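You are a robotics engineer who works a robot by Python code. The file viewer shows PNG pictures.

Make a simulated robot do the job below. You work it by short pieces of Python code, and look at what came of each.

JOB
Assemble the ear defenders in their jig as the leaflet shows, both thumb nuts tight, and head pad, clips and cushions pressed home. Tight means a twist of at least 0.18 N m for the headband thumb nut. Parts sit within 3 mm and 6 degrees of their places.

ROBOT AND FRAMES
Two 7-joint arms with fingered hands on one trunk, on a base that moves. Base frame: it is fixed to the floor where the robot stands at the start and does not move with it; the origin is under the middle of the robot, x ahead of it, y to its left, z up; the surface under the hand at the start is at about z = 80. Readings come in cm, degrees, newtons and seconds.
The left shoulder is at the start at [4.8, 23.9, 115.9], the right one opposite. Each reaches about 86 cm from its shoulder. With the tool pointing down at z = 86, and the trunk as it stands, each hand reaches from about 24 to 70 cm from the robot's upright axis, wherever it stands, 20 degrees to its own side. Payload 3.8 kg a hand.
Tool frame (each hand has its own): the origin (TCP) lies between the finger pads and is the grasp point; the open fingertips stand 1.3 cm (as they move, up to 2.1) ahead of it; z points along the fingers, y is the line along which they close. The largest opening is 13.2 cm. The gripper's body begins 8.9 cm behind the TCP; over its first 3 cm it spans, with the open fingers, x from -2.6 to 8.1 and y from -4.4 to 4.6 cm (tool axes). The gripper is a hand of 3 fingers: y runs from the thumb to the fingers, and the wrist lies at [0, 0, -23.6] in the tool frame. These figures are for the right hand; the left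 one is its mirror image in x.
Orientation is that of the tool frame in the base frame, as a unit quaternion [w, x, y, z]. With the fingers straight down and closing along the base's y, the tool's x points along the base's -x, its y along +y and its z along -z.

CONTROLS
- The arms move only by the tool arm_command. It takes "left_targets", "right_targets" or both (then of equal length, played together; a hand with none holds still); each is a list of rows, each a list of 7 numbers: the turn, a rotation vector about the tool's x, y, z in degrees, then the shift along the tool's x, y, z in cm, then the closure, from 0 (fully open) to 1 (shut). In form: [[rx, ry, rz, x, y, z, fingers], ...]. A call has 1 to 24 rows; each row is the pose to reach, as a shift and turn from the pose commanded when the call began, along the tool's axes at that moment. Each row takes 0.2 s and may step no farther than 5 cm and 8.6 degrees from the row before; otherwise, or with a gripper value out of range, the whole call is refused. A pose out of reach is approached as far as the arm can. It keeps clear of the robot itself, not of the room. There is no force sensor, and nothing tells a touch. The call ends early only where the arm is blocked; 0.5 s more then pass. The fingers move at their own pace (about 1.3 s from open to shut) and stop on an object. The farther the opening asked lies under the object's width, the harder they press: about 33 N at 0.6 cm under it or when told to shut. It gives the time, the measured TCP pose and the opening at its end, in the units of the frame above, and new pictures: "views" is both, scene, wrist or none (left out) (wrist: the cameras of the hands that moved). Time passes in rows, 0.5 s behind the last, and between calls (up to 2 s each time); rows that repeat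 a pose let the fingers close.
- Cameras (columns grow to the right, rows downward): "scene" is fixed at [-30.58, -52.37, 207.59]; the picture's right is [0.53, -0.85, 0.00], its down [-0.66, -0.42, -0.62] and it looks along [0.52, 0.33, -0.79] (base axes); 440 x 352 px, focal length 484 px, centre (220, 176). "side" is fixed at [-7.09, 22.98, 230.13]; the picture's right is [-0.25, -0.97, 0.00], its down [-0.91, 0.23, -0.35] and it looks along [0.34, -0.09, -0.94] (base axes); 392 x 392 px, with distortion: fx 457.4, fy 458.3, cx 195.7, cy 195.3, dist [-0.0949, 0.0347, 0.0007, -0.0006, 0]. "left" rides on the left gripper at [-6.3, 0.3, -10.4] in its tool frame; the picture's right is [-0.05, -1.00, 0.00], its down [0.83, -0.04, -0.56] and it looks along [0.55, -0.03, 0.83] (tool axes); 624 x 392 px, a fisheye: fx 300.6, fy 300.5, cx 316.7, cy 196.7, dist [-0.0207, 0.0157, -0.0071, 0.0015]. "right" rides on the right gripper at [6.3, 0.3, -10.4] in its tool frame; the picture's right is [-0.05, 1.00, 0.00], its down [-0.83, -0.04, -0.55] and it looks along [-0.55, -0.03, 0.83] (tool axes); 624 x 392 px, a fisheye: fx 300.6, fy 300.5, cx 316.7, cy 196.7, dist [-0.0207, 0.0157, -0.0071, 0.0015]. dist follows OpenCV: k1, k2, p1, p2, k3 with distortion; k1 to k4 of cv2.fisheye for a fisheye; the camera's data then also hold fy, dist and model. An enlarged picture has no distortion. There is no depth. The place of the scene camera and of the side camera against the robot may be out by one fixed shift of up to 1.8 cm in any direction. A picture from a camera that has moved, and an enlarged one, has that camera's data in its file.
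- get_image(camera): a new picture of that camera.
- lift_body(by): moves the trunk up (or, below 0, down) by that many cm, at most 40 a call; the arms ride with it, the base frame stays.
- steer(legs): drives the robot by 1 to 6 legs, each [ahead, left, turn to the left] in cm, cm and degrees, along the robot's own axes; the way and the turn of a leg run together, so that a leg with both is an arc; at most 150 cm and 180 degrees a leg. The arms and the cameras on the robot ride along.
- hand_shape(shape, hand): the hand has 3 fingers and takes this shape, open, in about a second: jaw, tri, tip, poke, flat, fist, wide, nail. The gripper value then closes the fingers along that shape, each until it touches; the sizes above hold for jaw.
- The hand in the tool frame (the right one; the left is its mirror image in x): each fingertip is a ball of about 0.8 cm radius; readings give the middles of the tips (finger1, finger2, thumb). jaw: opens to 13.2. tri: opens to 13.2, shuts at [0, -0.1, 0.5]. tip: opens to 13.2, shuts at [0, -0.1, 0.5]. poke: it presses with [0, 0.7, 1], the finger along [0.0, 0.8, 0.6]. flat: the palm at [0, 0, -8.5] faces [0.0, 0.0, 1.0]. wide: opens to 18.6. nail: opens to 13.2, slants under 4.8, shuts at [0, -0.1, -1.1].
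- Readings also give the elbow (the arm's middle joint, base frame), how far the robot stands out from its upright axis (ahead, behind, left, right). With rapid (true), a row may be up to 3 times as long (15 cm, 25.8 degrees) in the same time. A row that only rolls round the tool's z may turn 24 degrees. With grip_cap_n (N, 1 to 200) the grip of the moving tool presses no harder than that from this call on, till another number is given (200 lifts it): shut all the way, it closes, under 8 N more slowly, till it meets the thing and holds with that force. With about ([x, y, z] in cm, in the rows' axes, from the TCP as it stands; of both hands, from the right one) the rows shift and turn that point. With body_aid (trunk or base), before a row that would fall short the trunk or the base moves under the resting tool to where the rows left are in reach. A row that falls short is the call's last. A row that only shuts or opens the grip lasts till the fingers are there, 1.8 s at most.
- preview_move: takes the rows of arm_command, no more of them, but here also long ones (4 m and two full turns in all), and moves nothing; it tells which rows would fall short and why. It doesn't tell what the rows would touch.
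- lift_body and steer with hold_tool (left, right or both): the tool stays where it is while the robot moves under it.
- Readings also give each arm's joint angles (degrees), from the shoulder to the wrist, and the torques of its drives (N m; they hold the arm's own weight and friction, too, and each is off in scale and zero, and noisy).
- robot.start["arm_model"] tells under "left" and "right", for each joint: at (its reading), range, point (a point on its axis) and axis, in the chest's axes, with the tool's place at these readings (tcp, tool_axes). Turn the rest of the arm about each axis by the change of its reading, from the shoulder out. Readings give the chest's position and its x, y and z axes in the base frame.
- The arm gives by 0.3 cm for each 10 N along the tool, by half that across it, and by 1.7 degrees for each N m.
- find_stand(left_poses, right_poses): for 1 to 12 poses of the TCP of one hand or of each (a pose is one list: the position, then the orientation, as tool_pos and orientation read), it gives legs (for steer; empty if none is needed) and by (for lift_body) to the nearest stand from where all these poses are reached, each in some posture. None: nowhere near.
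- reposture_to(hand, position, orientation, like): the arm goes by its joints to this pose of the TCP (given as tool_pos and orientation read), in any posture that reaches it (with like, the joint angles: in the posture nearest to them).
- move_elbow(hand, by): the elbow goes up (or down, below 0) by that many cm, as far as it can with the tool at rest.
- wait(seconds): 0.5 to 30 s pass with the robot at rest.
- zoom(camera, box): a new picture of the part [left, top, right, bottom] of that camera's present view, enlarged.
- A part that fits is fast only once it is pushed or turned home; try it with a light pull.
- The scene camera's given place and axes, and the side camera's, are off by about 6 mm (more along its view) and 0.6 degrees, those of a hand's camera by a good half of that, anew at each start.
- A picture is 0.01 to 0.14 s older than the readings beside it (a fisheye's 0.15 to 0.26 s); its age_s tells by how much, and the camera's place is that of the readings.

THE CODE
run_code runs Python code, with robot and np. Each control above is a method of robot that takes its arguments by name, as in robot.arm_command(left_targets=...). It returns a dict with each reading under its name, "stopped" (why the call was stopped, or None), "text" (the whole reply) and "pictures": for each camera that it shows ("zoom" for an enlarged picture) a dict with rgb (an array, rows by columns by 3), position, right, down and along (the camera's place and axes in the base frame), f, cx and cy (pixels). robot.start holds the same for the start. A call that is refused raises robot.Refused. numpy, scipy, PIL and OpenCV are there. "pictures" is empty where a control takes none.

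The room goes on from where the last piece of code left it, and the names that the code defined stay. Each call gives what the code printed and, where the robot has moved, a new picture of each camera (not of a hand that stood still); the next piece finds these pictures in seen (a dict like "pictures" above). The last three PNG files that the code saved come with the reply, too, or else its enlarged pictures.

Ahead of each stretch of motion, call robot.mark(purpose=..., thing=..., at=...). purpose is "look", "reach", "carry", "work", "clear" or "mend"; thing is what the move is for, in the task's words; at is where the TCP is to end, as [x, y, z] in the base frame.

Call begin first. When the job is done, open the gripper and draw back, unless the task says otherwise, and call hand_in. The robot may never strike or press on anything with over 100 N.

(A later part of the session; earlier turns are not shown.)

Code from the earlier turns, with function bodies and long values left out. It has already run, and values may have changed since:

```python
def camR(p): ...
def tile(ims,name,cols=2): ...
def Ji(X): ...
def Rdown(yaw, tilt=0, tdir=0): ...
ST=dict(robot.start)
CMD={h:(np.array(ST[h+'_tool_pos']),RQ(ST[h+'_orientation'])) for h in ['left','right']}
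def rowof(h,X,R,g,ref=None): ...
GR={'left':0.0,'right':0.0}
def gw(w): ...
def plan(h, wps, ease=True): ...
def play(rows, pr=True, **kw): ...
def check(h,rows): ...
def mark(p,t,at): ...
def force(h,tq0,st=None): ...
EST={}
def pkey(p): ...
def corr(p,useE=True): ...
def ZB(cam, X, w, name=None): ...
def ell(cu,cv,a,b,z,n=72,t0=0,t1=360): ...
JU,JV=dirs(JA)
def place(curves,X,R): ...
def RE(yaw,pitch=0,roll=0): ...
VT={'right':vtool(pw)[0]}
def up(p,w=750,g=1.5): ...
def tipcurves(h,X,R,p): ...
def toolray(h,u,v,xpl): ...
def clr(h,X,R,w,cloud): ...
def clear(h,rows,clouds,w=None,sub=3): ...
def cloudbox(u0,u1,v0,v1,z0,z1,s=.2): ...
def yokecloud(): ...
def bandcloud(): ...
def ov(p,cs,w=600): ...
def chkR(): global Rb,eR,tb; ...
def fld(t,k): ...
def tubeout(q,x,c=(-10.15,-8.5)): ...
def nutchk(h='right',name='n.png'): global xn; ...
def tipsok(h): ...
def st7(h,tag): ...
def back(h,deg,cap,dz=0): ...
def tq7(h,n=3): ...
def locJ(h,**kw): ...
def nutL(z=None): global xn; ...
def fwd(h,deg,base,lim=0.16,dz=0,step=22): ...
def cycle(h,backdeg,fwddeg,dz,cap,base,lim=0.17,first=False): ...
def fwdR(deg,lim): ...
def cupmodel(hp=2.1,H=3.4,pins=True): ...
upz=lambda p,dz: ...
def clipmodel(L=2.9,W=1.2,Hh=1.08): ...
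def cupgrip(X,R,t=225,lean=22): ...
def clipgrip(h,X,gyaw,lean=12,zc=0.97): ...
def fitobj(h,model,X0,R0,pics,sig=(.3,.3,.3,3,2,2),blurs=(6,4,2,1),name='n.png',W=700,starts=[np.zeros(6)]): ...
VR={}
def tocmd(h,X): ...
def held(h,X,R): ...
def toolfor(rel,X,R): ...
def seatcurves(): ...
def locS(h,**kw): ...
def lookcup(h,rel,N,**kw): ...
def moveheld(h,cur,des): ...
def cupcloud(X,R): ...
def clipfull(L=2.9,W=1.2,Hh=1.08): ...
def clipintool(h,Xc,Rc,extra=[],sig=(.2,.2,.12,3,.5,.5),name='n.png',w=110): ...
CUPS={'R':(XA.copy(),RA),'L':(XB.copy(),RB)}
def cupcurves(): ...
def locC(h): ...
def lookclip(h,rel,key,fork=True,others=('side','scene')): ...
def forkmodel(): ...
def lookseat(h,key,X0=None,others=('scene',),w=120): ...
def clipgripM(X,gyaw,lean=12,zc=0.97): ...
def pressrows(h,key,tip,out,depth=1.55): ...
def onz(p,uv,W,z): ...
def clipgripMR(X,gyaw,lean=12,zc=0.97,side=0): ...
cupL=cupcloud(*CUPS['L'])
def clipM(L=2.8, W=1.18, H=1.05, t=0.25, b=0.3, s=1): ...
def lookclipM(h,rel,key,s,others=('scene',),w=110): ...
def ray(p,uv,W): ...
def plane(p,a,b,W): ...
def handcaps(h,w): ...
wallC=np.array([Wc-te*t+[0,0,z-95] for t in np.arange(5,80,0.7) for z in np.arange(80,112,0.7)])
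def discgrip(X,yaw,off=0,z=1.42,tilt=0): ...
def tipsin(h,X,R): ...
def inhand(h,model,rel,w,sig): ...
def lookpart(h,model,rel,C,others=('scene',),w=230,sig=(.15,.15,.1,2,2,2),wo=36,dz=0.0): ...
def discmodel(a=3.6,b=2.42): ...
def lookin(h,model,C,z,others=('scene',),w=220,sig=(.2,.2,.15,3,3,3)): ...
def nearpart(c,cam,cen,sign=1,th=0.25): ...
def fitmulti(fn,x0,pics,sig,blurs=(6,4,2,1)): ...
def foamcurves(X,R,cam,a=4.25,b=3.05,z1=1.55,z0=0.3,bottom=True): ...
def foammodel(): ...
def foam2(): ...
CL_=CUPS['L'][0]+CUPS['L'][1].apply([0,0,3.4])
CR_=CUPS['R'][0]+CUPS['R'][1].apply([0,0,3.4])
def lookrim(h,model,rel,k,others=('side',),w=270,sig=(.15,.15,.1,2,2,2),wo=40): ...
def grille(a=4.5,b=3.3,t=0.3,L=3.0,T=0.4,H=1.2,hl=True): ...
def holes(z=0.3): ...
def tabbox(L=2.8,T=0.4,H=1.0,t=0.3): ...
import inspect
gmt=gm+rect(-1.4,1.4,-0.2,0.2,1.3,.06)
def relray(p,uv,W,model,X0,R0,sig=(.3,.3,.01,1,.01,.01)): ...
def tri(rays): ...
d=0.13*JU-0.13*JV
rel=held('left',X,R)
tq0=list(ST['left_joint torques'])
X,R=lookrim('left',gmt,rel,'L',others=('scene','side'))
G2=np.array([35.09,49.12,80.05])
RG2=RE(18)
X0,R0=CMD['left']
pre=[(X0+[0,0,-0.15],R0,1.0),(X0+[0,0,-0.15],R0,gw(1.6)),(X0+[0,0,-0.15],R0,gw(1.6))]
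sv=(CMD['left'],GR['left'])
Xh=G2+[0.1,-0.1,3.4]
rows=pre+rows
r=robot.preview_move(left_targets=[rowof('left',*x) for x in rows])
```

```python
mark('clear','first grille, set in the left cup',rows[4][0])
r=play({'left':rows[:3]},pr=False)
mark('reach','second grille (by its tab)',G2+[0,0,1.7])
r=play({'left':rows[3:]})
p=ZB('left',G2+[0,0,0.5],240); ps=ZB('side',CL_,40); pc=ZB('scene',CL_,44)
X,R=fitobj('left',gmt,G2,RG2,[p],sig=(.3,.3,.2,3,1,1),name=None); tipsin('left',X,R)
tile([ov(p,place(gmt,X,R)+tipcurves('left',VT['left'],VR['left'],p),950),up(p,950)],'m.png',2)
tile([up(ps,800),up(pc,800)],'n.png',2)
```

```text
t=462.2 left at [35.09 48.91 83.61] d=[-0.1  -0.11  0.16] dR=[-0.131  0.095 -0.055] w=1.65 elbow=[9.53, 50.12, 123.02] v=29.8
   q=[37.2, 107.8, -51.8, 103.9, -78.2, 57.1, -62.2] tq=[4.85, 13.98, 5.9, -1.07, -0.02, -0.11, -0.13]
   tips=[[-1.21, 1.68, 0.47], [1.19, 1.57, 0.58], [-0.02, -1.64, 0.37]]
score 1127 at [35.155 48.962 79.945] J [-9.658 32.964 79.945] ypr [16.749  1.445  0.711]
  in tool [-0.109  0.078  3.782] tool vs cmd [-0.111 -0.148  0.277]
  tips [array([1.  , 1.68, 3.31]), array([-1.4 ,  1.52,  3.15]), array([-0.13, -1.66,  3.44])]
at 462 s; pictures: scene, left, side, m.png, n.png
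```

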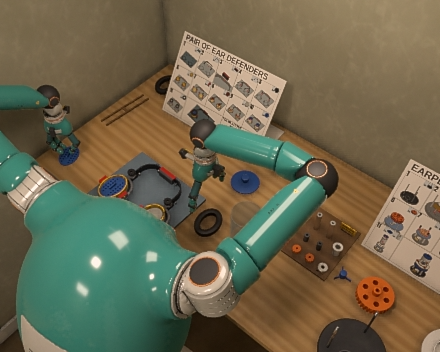

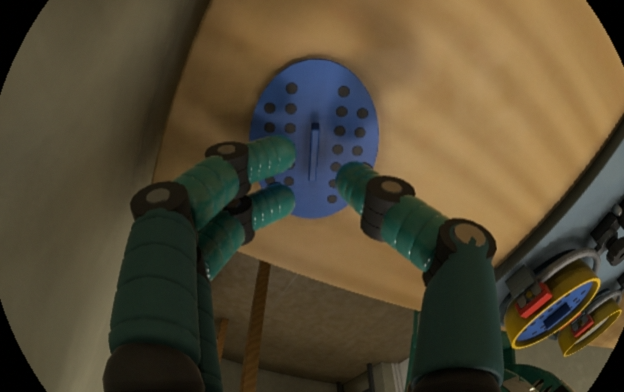

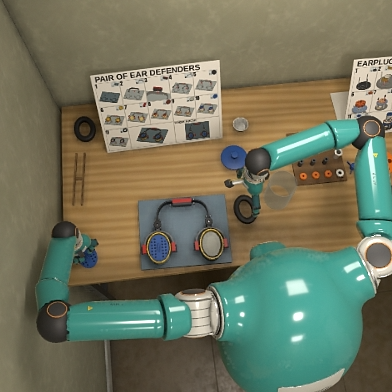

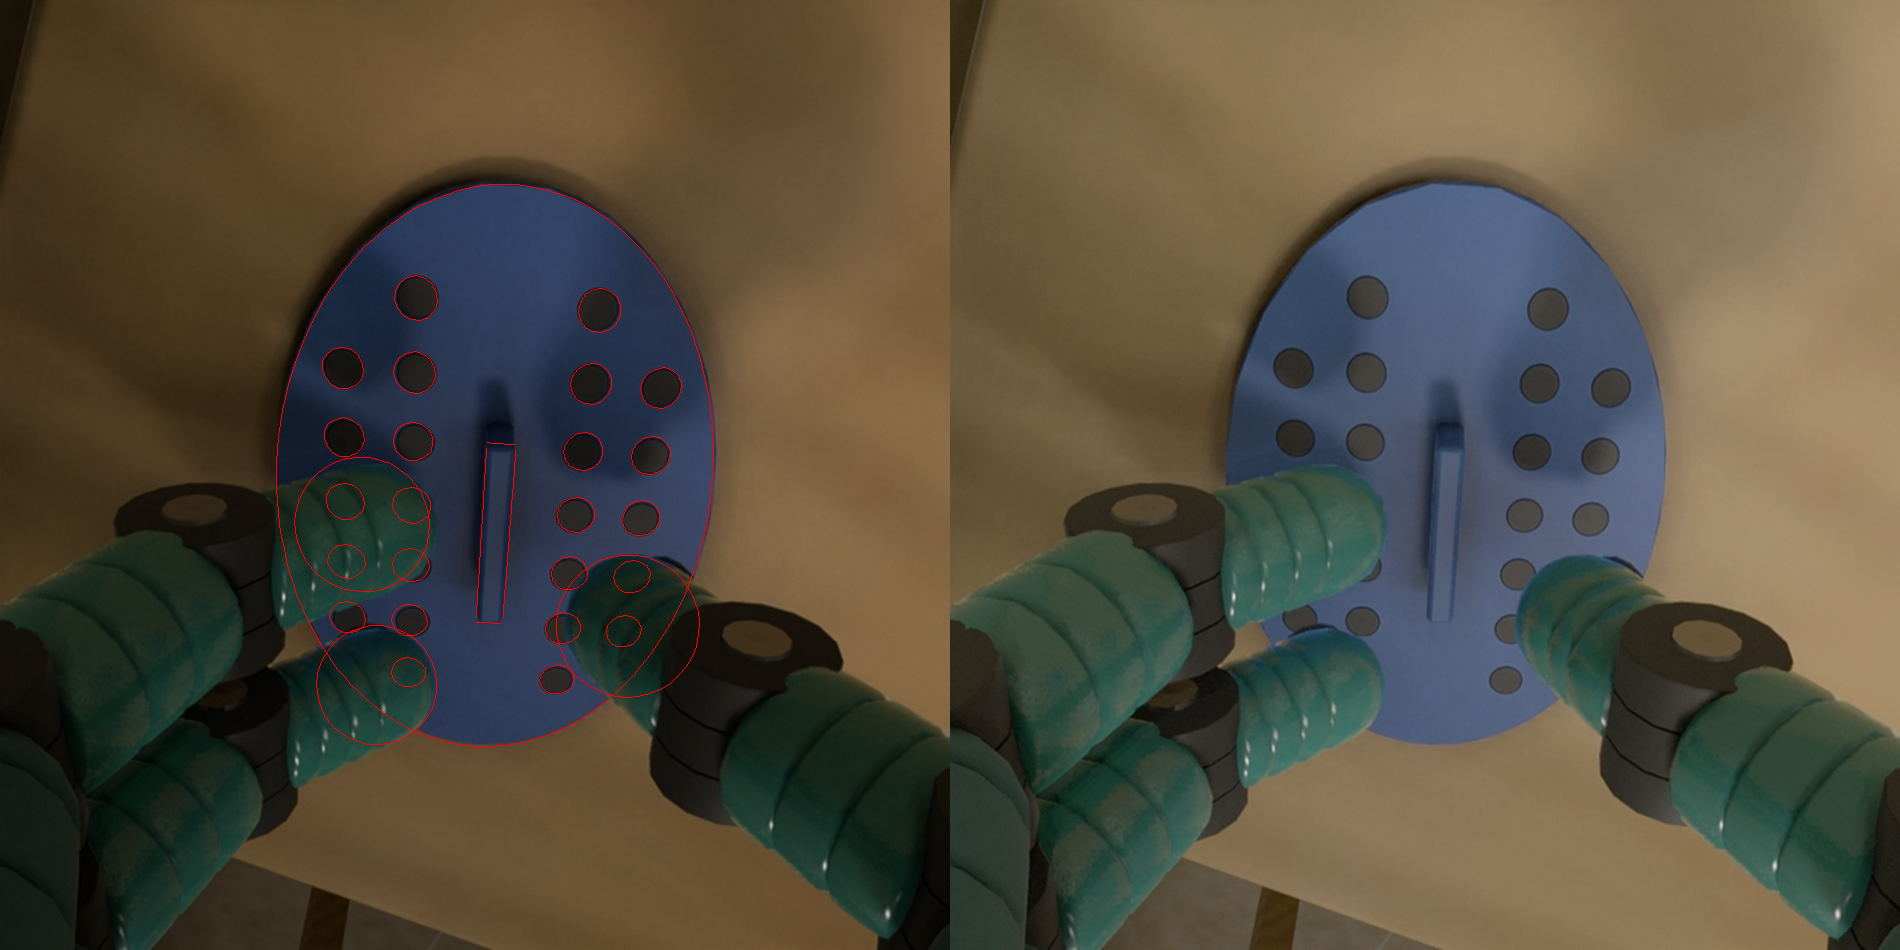

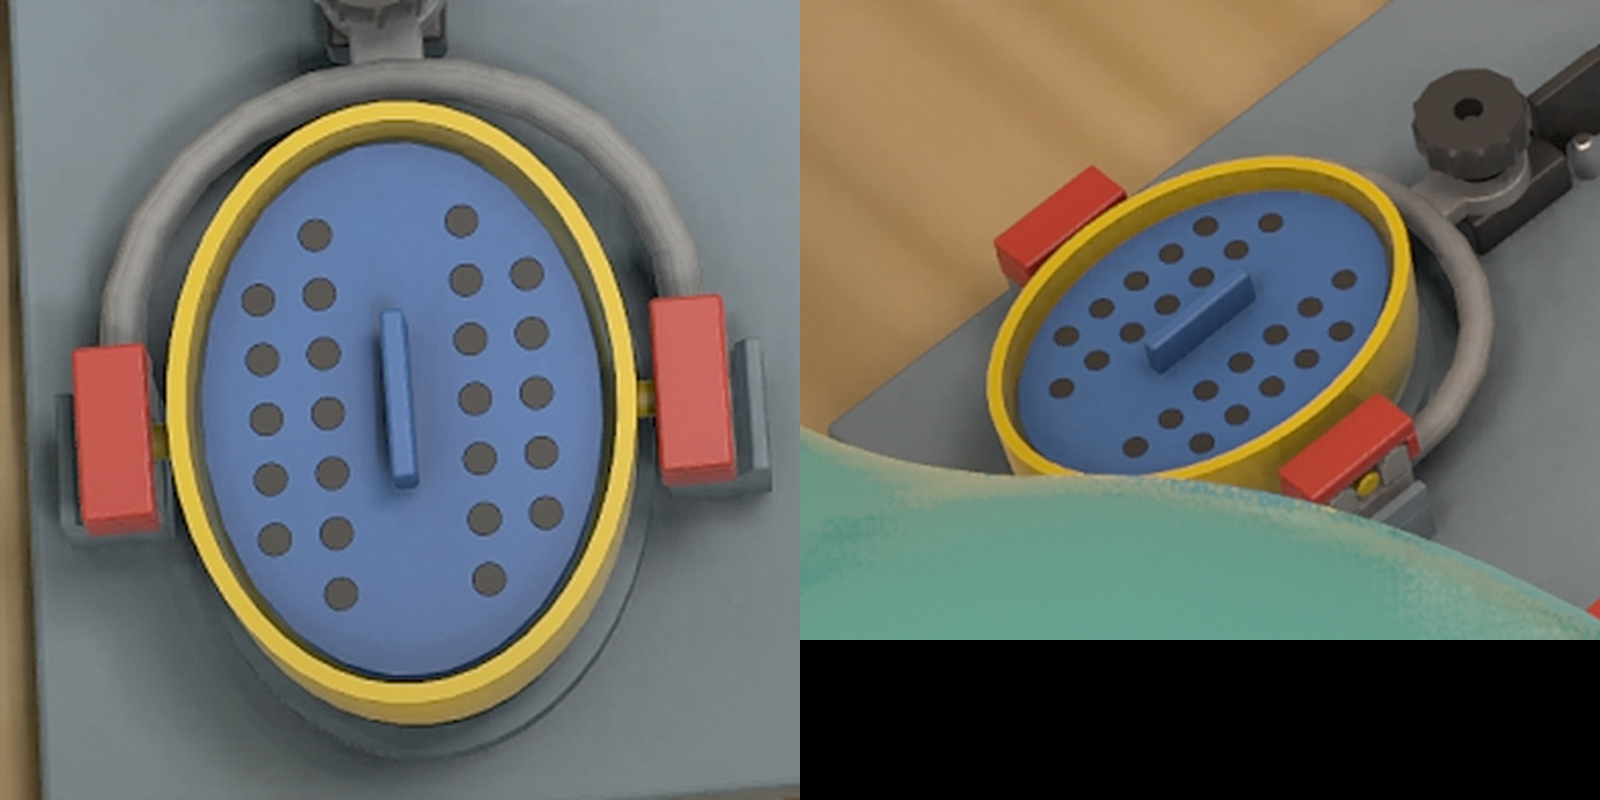

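```python
G2v=X.copy(); RG2v=R
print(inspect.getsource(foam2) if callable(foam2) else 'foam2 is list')
rim=[ell(0,0,5.0,3.8,0,160),ell(0,0,4.7,3.5,0,160)]
def relfit(k,model,z0,cams=('side','scene'),sig=(.2,.2,.15,2,1,1),w=40):
    C=CUPS[k][0]+CUPS[k][1].apply([0,0,3.4]); ps=[ZB(c,C,w) for c in cams]
    for p in ps:
        Xc,Rc=fitobj('none',rim,C,CUPS[k][1],[p],sig=(.2,.2,.001,1,.01,.01),name=None)
        q=corr(p); d=C-Xc; EST[pkey(p)]=EST.get(pkey(p),0)+np.r_[camR(p).T@d,0,0,0]
    X,R=fitobj('none',model,C+[0,0,z0],CUPS[k][1],ps,sig=sig,name=None,blurs=(6,4,2,1))
    print('off',Ji(X)-Ji(C),(CUPS[k][1].inv()*R).as_euler('ZYX',degrees=True))
    return [ov(p,place(model,X,R)+place(rim,C,CUPS[k][1]),650) for p in ps],ps
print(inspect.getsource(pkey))
```

```text
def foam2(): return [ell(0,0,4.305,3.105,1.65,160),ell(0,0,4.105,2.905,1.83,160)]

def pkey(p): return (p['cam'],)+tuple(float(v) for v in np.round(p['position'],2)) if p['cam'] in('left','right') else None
at 462 s; pictures: none, as the robot has not moved
```

```python
def relfit(k,model,z0,cams=('side','scene'),sig=(.2,.2,.15,2,1,1),w=40):
    C=CUPS[k][0]+CUPS[k][1].apply([0,0,3.4]); ps=[ZB(c,C,w) for c in cams]
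    for p in ps:
        Xc,Rc=fitobj('none',rim,C,CUPS[k][1],[p],sig=(.2,.2,.001,1,.01,.01),name=None)
        p['position']=np.array(p['position'])+(C-Xc)
    X,R=fitobj('none',model,C+[0,0,z0],CUPS[k][1],ps,sig=sig,name=None,blurs=(6,4,2,1))
    print('off',Ji(X)-Ji(C),(CUPS[k][1].inv()*R).as_euler('ZYX',degrees=True))
    return [ov(p,place(model,X,R)+place(rim,C,CUPS[k][1]),650) for p in ps],ps
a,_=relfit('L',gmt,-1.1)
b,pp=relfit('R',foam2(),-2.9,cams=('side',),sig=(.2,.2,.01,2,.1,.1))
tile(a+b,'m.png',3); tile([up(pp[0],900,1.3)],'n.png',1)
```

```text
score 1135 at [30.677 25.055 84.9  ] J [-10.064   8.644  84.9  ] ypr [-9.593 -0.082  0.307]
score 981 at [30.683 25.051 84.9  ] J [-10.057   8.641  84.9  ] ypr [-10.195  -0.075   0.309]
score 3381 at [30.705 25.083 84.017] J [-10.041   8.677  84.017] ypr [-8.893  0.137 -1.089]
off [ 0.022  0.032 -0.883] [ 0.838  0.222 -1.393]
score 1151 at [27.608  8.112 84.81 ] J [-10.249  -8.574  84.81 ] ypr [-9.299 -0.981  0.329]
score 892 at [27.866  8.139 81.911] J [-9.999 -8.504 81.911] ypr [-9.246 -0.948  0.319]
off [ 0.252  0.08  -2.899] [-0.097  0.034 -0.008]
at 462 s; pictures: m.png, n.png
```

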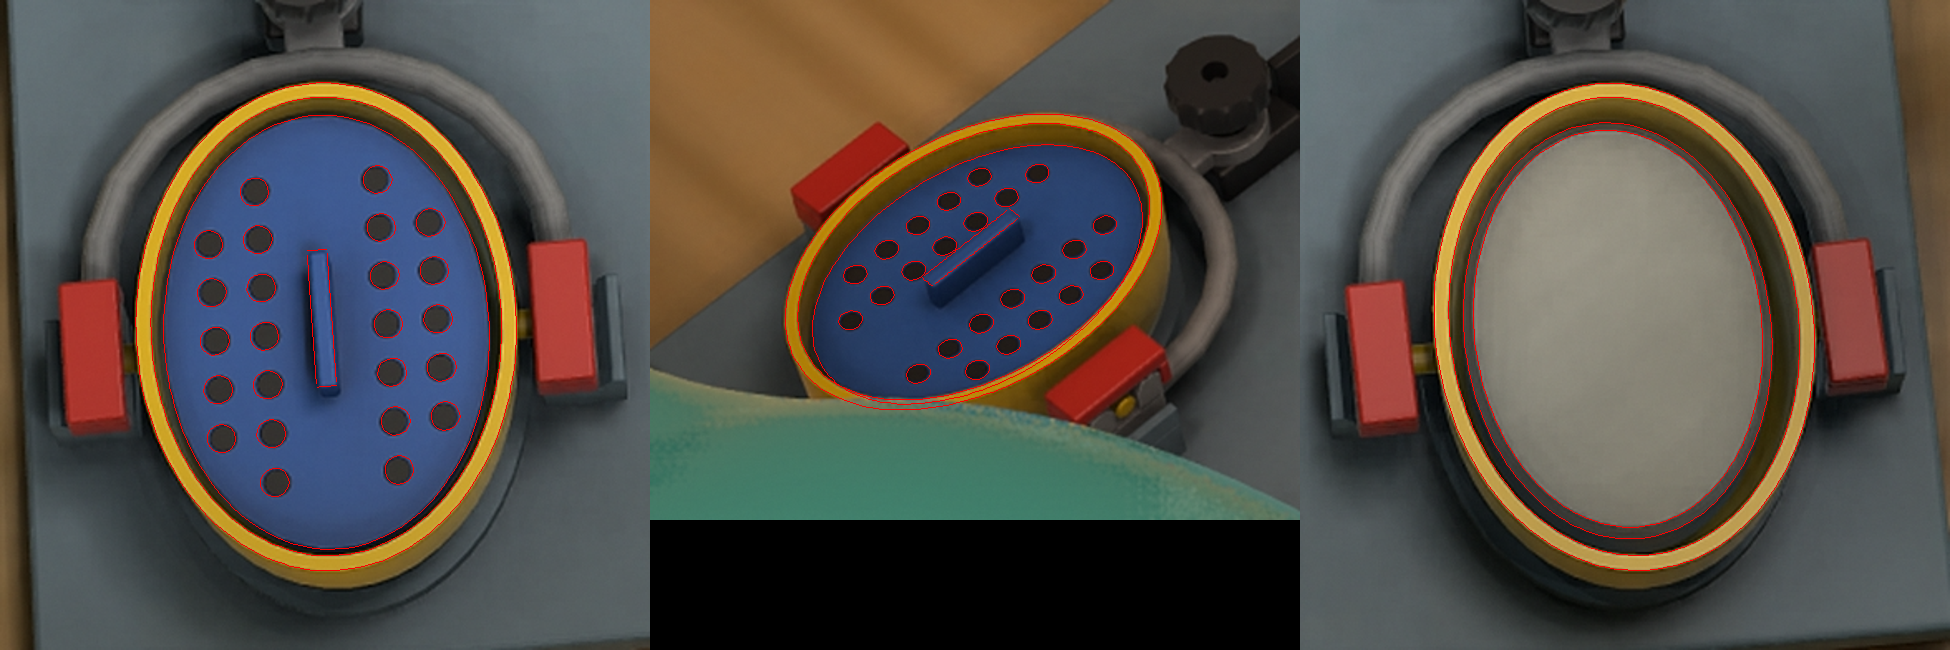

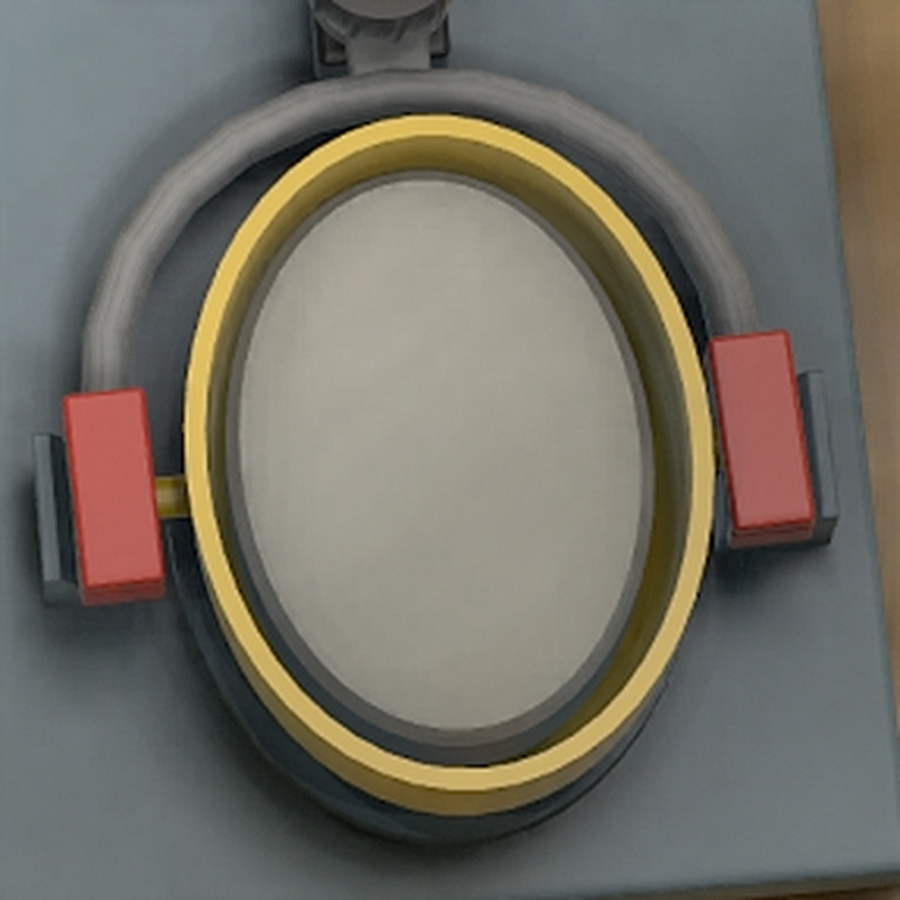

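```python
for rep_ in range(2):
    b,pp=relfit('R',foam2(),-2.72,cams=('side',),sig=(.2,.2,.001,2,.01,.01),w=34)
C=CUPS['R'][0]+CUPS['R'][1].apply([0,0,3.4])
pc=ZB('scene',C,44)
b2,pp2=relfit('R',foam2(),-2.72,cams=('side','scene'),sig=(.2,.2,.15,2,.01,.01),w=40)
tile([up(pc,650,1.3)]+b2,'m.png',3)
```

```text
score 1122 at [27.615  8.115 84.81 ] J [-10.243  -8.569  84.81 ] ypr [-9.332 -0.981  0.33 ]
score 874 at [27.826  8.157 82.09 ] J [-10.042  -8.493  82.09 ] ypr [-9.173 -0.982  0.326]
off [ 0.209  0.091 -2.72 ] [-0.023  0.001 -0.   ]
score 1122 at [27.616  8.115 84.81 ] J [-10.242  -8.569  84.81 ] ypr [-9.361 -0.98   0.329]
score 874 at [27.825  8.158 82.09 ] J [-10.043  -8.492  82.09 ] ypr [-9.107 -0.983  0.325]
off [ 0.208  0.092 -2.72 ] [ 0.043 -0.    -0.   ]
score 1151 at [27.609  8.111 84.81 ] J [-10.249  -8.574  84.81 ] ypr [-9.346 -0.98   0.33 ]
score 422 at [27.609  8.127 84.81 ] J [-10.251  -8.558  84.81 ] ypr [-9.766 -0.978  0.338]
score 1264 at [27.845  8.15  82.01 ] J [-10.022  -8.496  82.01 ] ypr [-9.482 -0.977  0.332]
off [ 0.229  0.087 -2.8  ] [-0.332  0.003  0.001]
at 462 s; pictures: m.png
```

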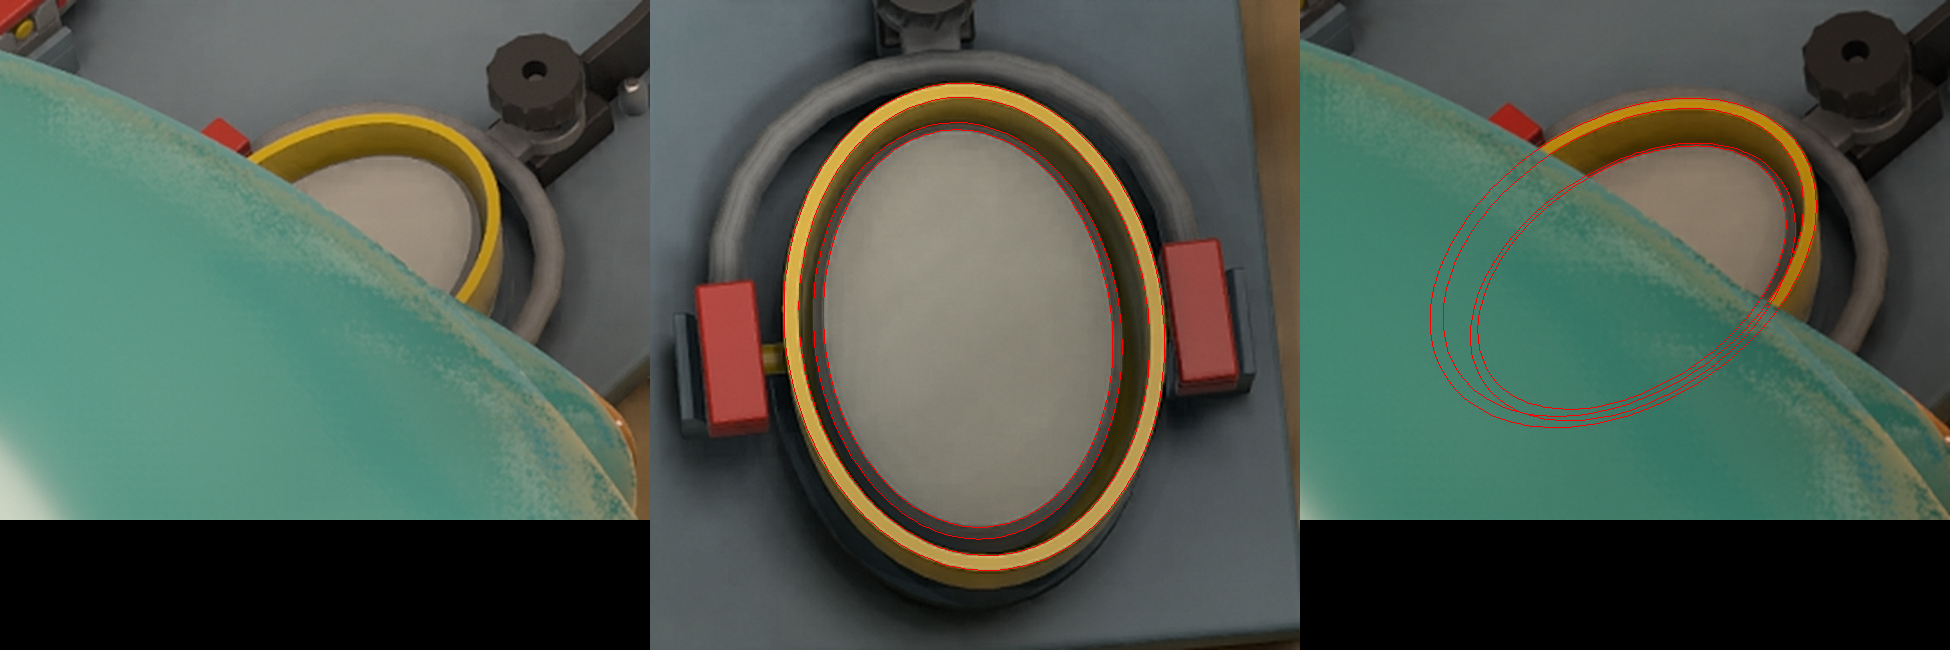

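```python
C=CUPS['R'][0]
for k,v in list(globals().items()):
    try:
        if isinstance(v,np.ndarray) and v.shape==(3,) and np.linalg.norm(v[:2]-C[:2])<1.0: print(k,Ji(v)-Ji(CR_),v[2])
        if isinstance(v,dict) and 'rgb' in v and 'position' in v:
            print('pic',k,v.get('cam'),np.round(v['position'],1),v['rgb'].shape)
    except Exception as e: pass
import os,glob
print(sorted(glob.glob('*.png'),key=os.path.getmtime)[-15:], os.getcwd())
```

```text
pic p left [41.  51.1 93.9] (624, 624, 3)
pic ps side [ -7.1  23.  230.1] (392, 392, 3)
pic c scene [-30.6 -52.4 207.6] (352, 440, 3)
pic p2 left [ 52.3  28.3 101.3] (624, 624, 3)
pic q left [52.3 35.5 92.4] (624, 624, 3)
pic s side [ -7.1  23.  230.1] (392, 392, 3)
pic q2 right [ 37.8   0.  106.8] (624, 624, 3)
pic pz right [ 32.1 -46.2  95.1] (624, 624, 3)
TB [ 0.429  0.93  -0.64 ] 84.17
H [-0.371  0.9    4.79 ] 89.6
pic pw left [59.1 14.3 91.8] (624, 624, 3)
pic pl right [31.9  7.5 97.3] (624, 624, 3)
pic l1 side [ -7.1  23.  230.1] (392, 392, 3)
pic l2 side [ -7.1  23.  230.1] (392, 392, 3)
pic l3 side [ -7.1  23.  230.1] (392, 392, 3)
pic s2 side [ -7.1  23.  230.1] (392, 392, 3)
pic s3 side [ -7.1  23.  230.1] (392, 392, 3)
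pic pzz right [31.9  7.5 97.3] (624, 624, 3)
pic s1 side [ -7.1  23.  230.1] (392, 392, 3)
pic w1 right [ 53.6 -10.2  94.2] (624, 624, 3)
pic w2 right [ 53.6 -10.2  94.2] (624, 624, 3)
pic w3 right [ 53.6 -10.2  94.2] (624, 624, 3)
pic sl_ side [ -7.1  23.  230.1] (392, 392, 3)
pic sr_ side [ -7.1  23.  230.1] (392, 392, 3)
pic pb right [29.7  6.7 96.2] (624, 624, 3)
pic pr_ right [41.5  9.1 95.7] (392, 624, 3)
pic pl_ left [ 52.3  28.3 101.3] (392, 624, 3)
pic p1 left [73.1 43.7 98.3] (624, 624, 3)
pic p4 scene [-30.6 -52.4 207.6] (352, 440, 3)
pic p5 side [ -7.1  23.  230.1] (392, 392, 3)
pic a2 side [ -7.1  23.  230.1] (392, 392, 3)
pic pr2 right [41.5  9.1 95.7] (624, 624, 3)
pic pr3 right [41.5  9.1 95.7] (624, 624, 3)
pic a3 side [ -7.1  23.  230.1] (392, 392, 3)
pic pr4 right [41.5  9.1 95.7] (624, 624, 3)
pic qL1 left [45.9 21.2 91.6] (624, 624, 3)
pic qL2 left [45.9 21.2 91.2] (624, 624, 3)
pic qR1 right [29.8 29.7 96.7] (624, 624, 3)
pic qR2 right [29.8 29.7 96.7] (624, 624, 3)
pic qs side [ -7.1  23.  230.1] (392, 392, 3)
pic qc scene [-30.6 -52.4 207.6] (352, 440, 3)
pic qL3 left [42.3 20.8 98.6] (624, 624, 3)
pic p_ right [29.5  5.9 95. ] (624, 624, 3)
pic qRn right [30.8  2.3 97.2] (624, 624, 3)
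pic qRs right [29.8 29.7 96.7] (624, 624, 3)
pic qs2 side [ -7.1  23.  230.1] (392, 392, 3)
pic q1 right [30.8  2.4 98.1] (624, 624, 3)
pic q3 side [ -7.1  23.  230.1] (392, 392, 3)
pic q4 side [ -7.1  23.  230.1] (392, 392, 3)
Xy [ 0.136 -0.224 -1.895] 82.91490901513876
pic qc2 scene [-30.6 -52.4 207.6] (352, 440, 3)
pic p2_ right [29.5  7.5 95. ] (624, 624, 3)
pic p3_ right [30.3  9.8 95. ] (624, 624, 3)
Xn [0.22 0.07 1.45] 86.25978326378261
pic qa right [30.1  9.5 95. ] (624, 624, 3)
pic qb scene [-30.6 -52.4 207.6] (352, 440, 3)
pic qd side [ -7.1  23.  230.1] (392, 392, 3)
pic ql scene [-30.6 -52.4 207.6] (352, 440, 3)
pic qr right [29.5  9.  95.1] (624, 624, 3)
pic pa right [29.3  4.8 95.3] (624, 624, 3)
pic qr2 right [29.1  7.6 95.3] (624, 624, 3)
pic qr3 right [29.5  9.  95.1] (624, 624, 3)
pic cA scene [-30.6 -52.4 207.6] (352, 440, 3)
pic cB scene [-30.6 -52.4 207.6] (352, 440, 3)
pic qa1 scene [-30.6 -52.4 207.6] (352, 440, 3)
pic qa2 side [ -7.1  23.  230.1] (392, 392, 3)
pic qb1 scene [-30.6 -52.4 207.6] (352, 440, 3)
pic qb2 side [ -7.1  23.  230.1] (392, 392, 3)
pic l4 side [ -7.1  23.  230.1] (392, 392, 3)
XA [ 0.049  0.019 -3.404] 81.40627649399721
NR_ [ 0.101  0.084 -3.7  ] 81.11
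pic a0 scene [-30.6 -52.4 207.6] (352, 440, 3)
pic s0 side [ -7.1  23.  230.1] (392, 392, 3)
pic c1 scene [-30.6 -52.4 207.6] (352, 440, 3)
pic sA side [ -7.1  23.  230.1] (392, 392, 3)
pic cA2 scene [-30.6 -52.4 207.6] (352, 440, 3)
pic cB2 scene [-30.6 -52.4 207.6] (352, 440, 3)
pic sD side [ -7.1  23.  230.1] (392, 392, 3)
pic cD scene [-30.6 -52.4 207.6] (352, 440, 3)
pic s8 side [ -7.1  23.  230.1] (392, 392, 3)
pic c8 scene [-30.6 -52.4 207.6] (352, 440, 3)
pic sW side [ -7.1  23.  230.1] (392, 392, 3)
pic cW scene [-30.6 -52.4 207.6] (352, 440, 3)
pic sF side [ -7.1  23.  230.1] (392, 392, 3)
pic lA left [ 46.2  32.1 101. ] (624, 624, 3)
pic lA2 left [ 46.2  32.1 101. ] (624, 624, 3)
pic lB left [ 46.4  32.1 101.2] (624, 624, 3)
CR_ [0. 0. 0.] 84.8097832637826
Xd [0.  0.  2.4] 87.20978326378261
Xd_ [ 0.012  0.094 -2.64 ] 82.17006230655014
XF [ 0.214  0.085 -2.863] 81.9470126154699
C [ 0.058  0.02  -3.399] 81.41033793208469
Xe [ 0.    0.   -2.72] 82.0897832637826
pic pS None [-30.6 -52.4 207.6] (352, 440, 3)
pic pD None [ -7.1  23.  230.1] (392, 392, 3)
pic pc scene [-30.6 -52.4 207.6] (352, 440, 3)
['c.png', 'b.png', 'a.png', 'n.png', 'm.png'] /workdir/runs/start0
at 462 s; pictures: none, as the robot has not moved
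```

```python
X0,R0=CMD['left']; tq0=list(ST['left_joint torques'])
Xg=X0+RE(17).apply([0.1,0.02,0])+[0,0,-2.0]; Rg=Rdown(16.9); g=GR['left']
rows=plan('left',[(Xg,Rg,None,0.9)])+[(Xg,Rg,g)]
r=play({'left':rows}); print('force',force('left',tq0))
p=ZB('left',G2v+[0,0,0.5],260)
X,R=fitobj('left',gmt,G2v,RG2v,[p],sig=(.2,.2,.2,2,1,1),name=None); tipsin('left',X,R)
tp=np.array([R.inv().apply(VT['left']+VR['left'].apply(t)-X) for t in ST['left_fingertips']])
ok=abs(tp[:2,0].mean())<0.25 and tp[:2,2].mean()<1.5
print(ok)
if ok:
    r=play({'left':[(Xg,Rg,1.0)]*4},grip_cap_n=10); print('force',force('left',tq0))
    p=ZB('left',G2v+[0,0,0.5],260)
    X,R=fitobj('left',gmt,G2v,RG2v,[p],sig=(.2,.2,.2,2,1,1),name=None); tipsin('left',X,R)
pc=ZB('scene',G2+[0,0,1],30)
tile([ov(p,place(gmt,X,R)+tipcurves('left',VT['left'],VR['left'],p),950),up(pc,950)],'m.png',2)
```

```text
t=463.3 left at [35.35 49.08 81.76] d=[0.07  0.012 0.31 ] dR=[-0.113 -0.017  0.009] w=1.68 elbow=[10.17, 50.81, 121.22] v=30.6
   q=[36.6, 105.0, -52.2, 102.1, -80.3, 56.4, -62.7] tq=[4.37, 12.67, 4.58, -1.53, -0.13, -0.19, -0.14]
   tips=[[-1.21, 1.68, 0.47], [1.19, 1.57, 0.58], [0.06, -1.58, 0.49]]
force [-0.801 -0.763  4.163  0.055 -0.069  0.004]
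score 1006 at [35.124 48.992 80.04 ] J [-9.693 32.988 80.04 ] ypr [16.915  1.45   0.734]
  in tool [0.157 0.009 1.944] tool vs cmd [-0.004 -0.03   0.534]
  tips [array([1.32, 1.7 , 1.48]), array([-1.07,  1.58,  1.31]), array([ 0.07, -1.56,  1.48])]
True
t=464.6 left at [35.38 49.09 81.77] d=[0.1   0.022 0.32 ] dR=[-0.097 -0.13   0.122] w=0.32 elbow=[10.17, 50.81, 121.22] v=30.6
   q=[36.6, 105.0, -52.2, 102.2, -80.4, 56.4, -62.6] tq=[4.32, 12.16, 4.57, -0.98, 0.0, -0.01, -0.12]
   tips=[[-1.2, 0.89, 0.58], [1.16, 0.89, 0.54], [0.02, -0.86, 0.36]]
force [-0.26   0.286  4.128 -0.043 -0.13  -0.006]
score 882 at [35.102 49.046 80.067] J [-9.724 33.038 80.067] ypr [16.749  1.295  0.836]
  in tool [0.239 0.106 1.893] tool vs cmd [ 0.077 -0.049  0.511]
  tips [array([1.4 , 0.81, 1.33]), array([-0.96,  0.8 ,  1.32]), array([ 0.19, -0.94,  1.56])]
at 465 s; pictures: scene, left, side, m.png
```

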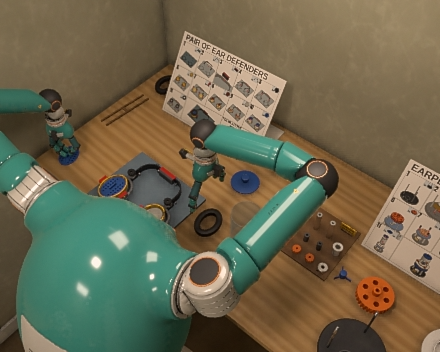

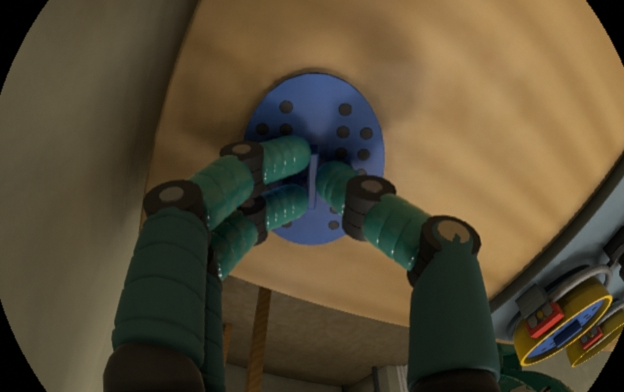

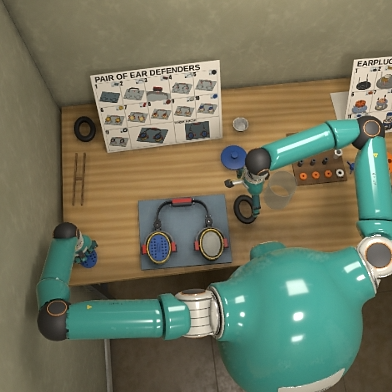

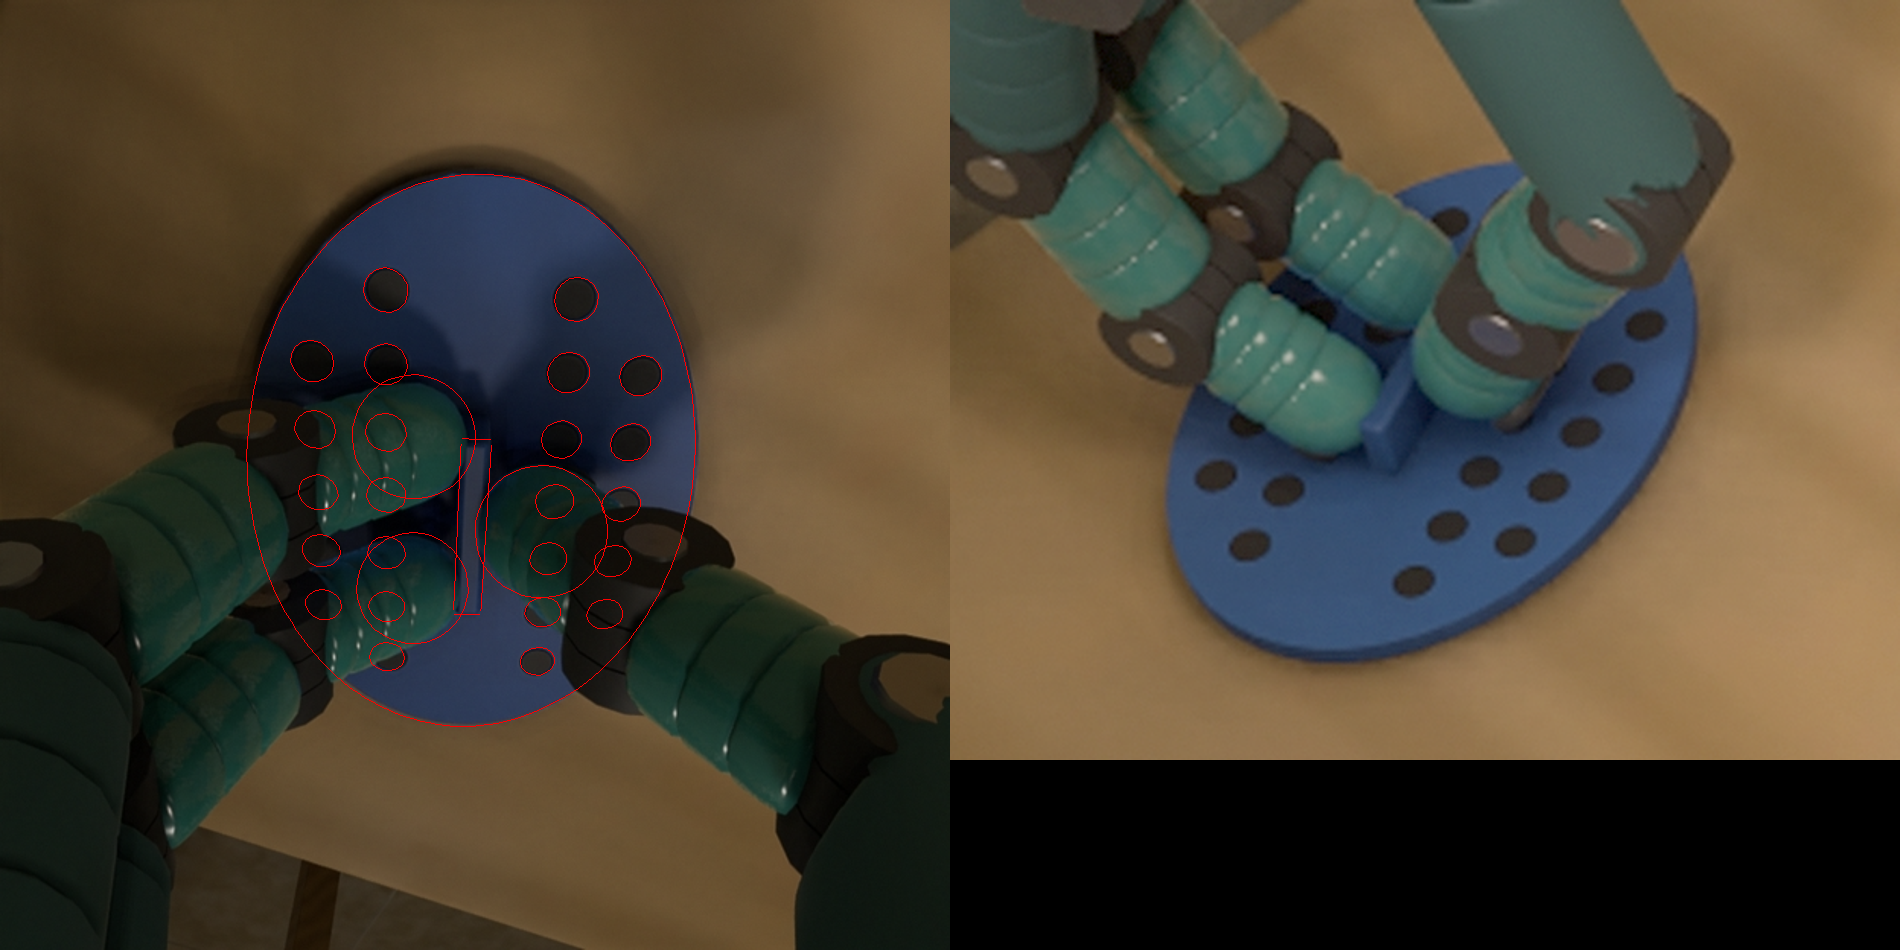

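```python
X0,R0=CMD['left']; rel=held('left',X,R); rel=(np.array([0.21,0.08,1.86]),rel[1])
mark('carry','second grille into the right cup',CR_+[0,0,1.0])
r=play({'left':[(X0+[0,0,0.7],R0,1.0),(X0+[0,-0.1,1.8],R0,1.0),(X0+[-0.1,-0.4,3.2],R0,1.0)]})
rel,im=inhand('left',gmt,rel,260,(.2,.2,.2,3,4,4))
e=(VR['left']*rel[1]).as_euler('ZYX',degrees=True); print(rel[0],e)
if abs(rel[0][2]-1.86)<0.15 and abs(e[1])<3 and abs(e[2])<3:
    yawR=CUPS['R'][1].as_euler('ZYX',degrees=True)[0]
    Xt,Rt=toolfor(rel,CR_+[0,0,0.5],RE(yawR,0.0,0.5)); Xt=Xt+0.1*JU-0.05*JV
    X0,R0=CMD['left']
    rows=plan('left',[([34.8,43.5,89.0],Rdown(10),None,4.0,3),([33.5,18,89.2],Rt,None,4.4,5),(Xt+[0.8,1.3,1.3],Rt,None,4.0,1.2),(Xt,Rt,None,2.0)])
    print(Xt,Rt.as_euler('ZYX',degrees=True))
    if check('left',rows):
        r=play({'left':rows})
        X,R=lookrim('left',gmt,rel,'R',others=('scene','side'))
```

```text
t=465.6 left at [34.95 48.72 84.64] d=[-0.23   0.052 -0.01 ] dR=[-0.097 -0.13   0.122] w=0.25 elbow=[9.19, 50.32, 123.47] v=29.9
   q=[37.3, 108.9, -50.9, 104.5, -77.4, 57.9, -63.0] tq=[5.68, 13.79, 5.9, -1.45, 0.11, 0.04, -0.14]
   tips=[[-1.2, 0.89, 0.58], [1.16, 0.89, 0.54], [0.02, -0.86, 0.36]]
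score 800 at [34.819 48.692 82.953] J [-9.944 32.641 82.953] ypr [16.274  0.968  1.293]
  in tool [0.221 0.026 1.841] tool vs cmd [-0.142  0.066  0.145]
  tips [array([1.39, 0.91, 1.26]), array([-0.97,  0.88,  1.26]), array([ 0.19, -0.85,  1.51])]
[0.221 0.026 1.841] [16.274  0.968  1.293]
[27.884  8.01  87.154] [ 171.559    0.92  -179.114]
12 rows; every row is in reach
t=468.3 left at [27.8   7.97 87.18] d=[-0.084 -0.04   0.026] dR=[-0.086 -0.058  0.072] w=0.26 elbow=[28.05, 35.81, 99.18] v=18.8
   q=[58.1, 44.5, -45.5, 143.7, -108.3, 114.1, -1.8] tq=[9.69, 4.42, 4.39, 1.83, -0.02, -0.03, -0.1]
   tips=[[-1.2, 0.89, 0.58], [1.16, 0.89, 0.54], [0.02, -0.86, 0.36]]
cam fit [-0.242  0.134 -0.173  0.224 -0.131 -0.053] score 5926 tool [27.907  8.228 87.621] vs cmd [0.023 0.217 0.466] [-0.122 -0.156  0.006]
score 770 at [27.734  8.221 85.807] J [-10.144  -8.446  85.807] ypr [-8.506 -0.362 -0.845]
  in tool [ 0.205 -0.001  1.811] tool vs cmd [0.023 0.217 0.466]
off cup [0.107 0.138 0.997] ypr in cup [ 0.64   0.624 -1.16 ]
tips J-cup [array([1.47, 1.08, 2.24]), array([-0.89,  1.03,  2.23]), array([ 0.28, -0.69,  2.47])]
at 468 s; pictures: scene, left, side, m.png
```

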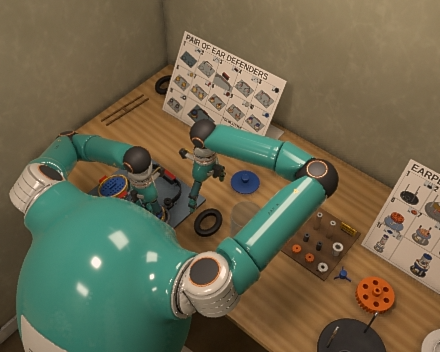

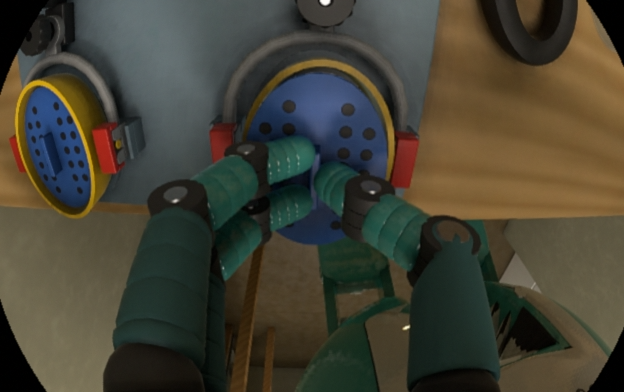

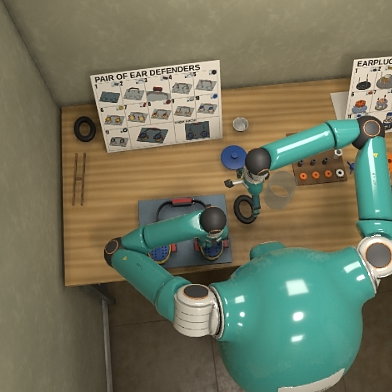

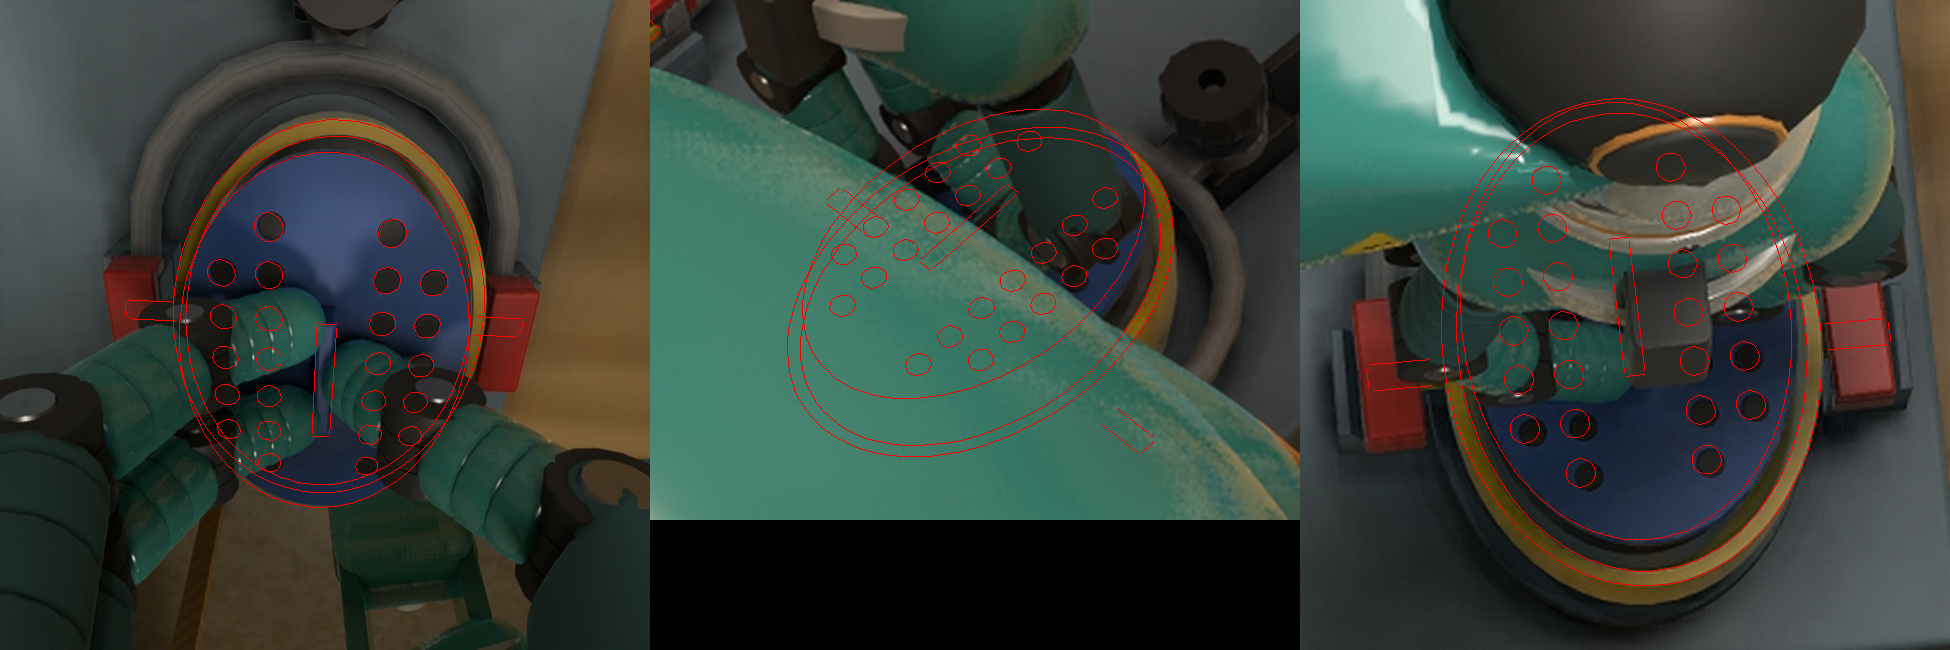

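```python
rel=held('left',X,R); X0,R0=CMD['left']; tq0=list(ST['left_joint torques'])
d=-0.03*JU-0.06*JV
r=play({'left':[(X0+d+[0,0,-0.4],R0,1.0),(X0+d+[0,0,-0.78],R0,1.0)]})
print(force('left',tq0))
X,R=lookrim('left',gmt,rel,'R',others=('scene','side'))
```

```text
t=469.1 left at [27.8   7.83 86.52] d=[-0.044 -0.126  0.146] dR=[-0.191  0.064 -0.044] w=0.26 elbow=[28.57, 36.5, 100.57] v=19.6
   q=[60.4, 47.0, -49.9, 143.4, -108.8, 109.6, -1.0] tq=[9.08, 4.58, 4.72, 1.67, 0.04, -0.11, -0.16]
   tips=[[-1.2, 0.89, 0.58], [1.16, 0.89, 0.54], [0.02, -0.86, 0.36]]
[-0.155 -0.133  0.865  0.098 -0.076  0.055]
cam fit [ 0.036  0.122  0.119  0.156 -0.024 -0.054] score 5819 tool [27.75   7.849 86.602] vs cmd [-0.095 -0.107  0.228] [-0.188 -0.081 -0.006]
score 791 at [27.558  7.858 84.764] J [-10.256  -8.832  84.764] ypr [-9.26   0.788  0.308]
  in tool [0.224 0.015 1.835] tool vs cmd [-0.095 -0.107  0.228]
off cup [-0.005 -0.248 -0.046] ypr in cup [-0.12   1.77  -0.019]
tips J-cup [array([1.38, 0.68, 1.22]), array([-0.98,  0.63,  1.22]), array([ 0.19, -1.09,  1.45])]
at 469 s; pictures: scene, left, side, m.png
```

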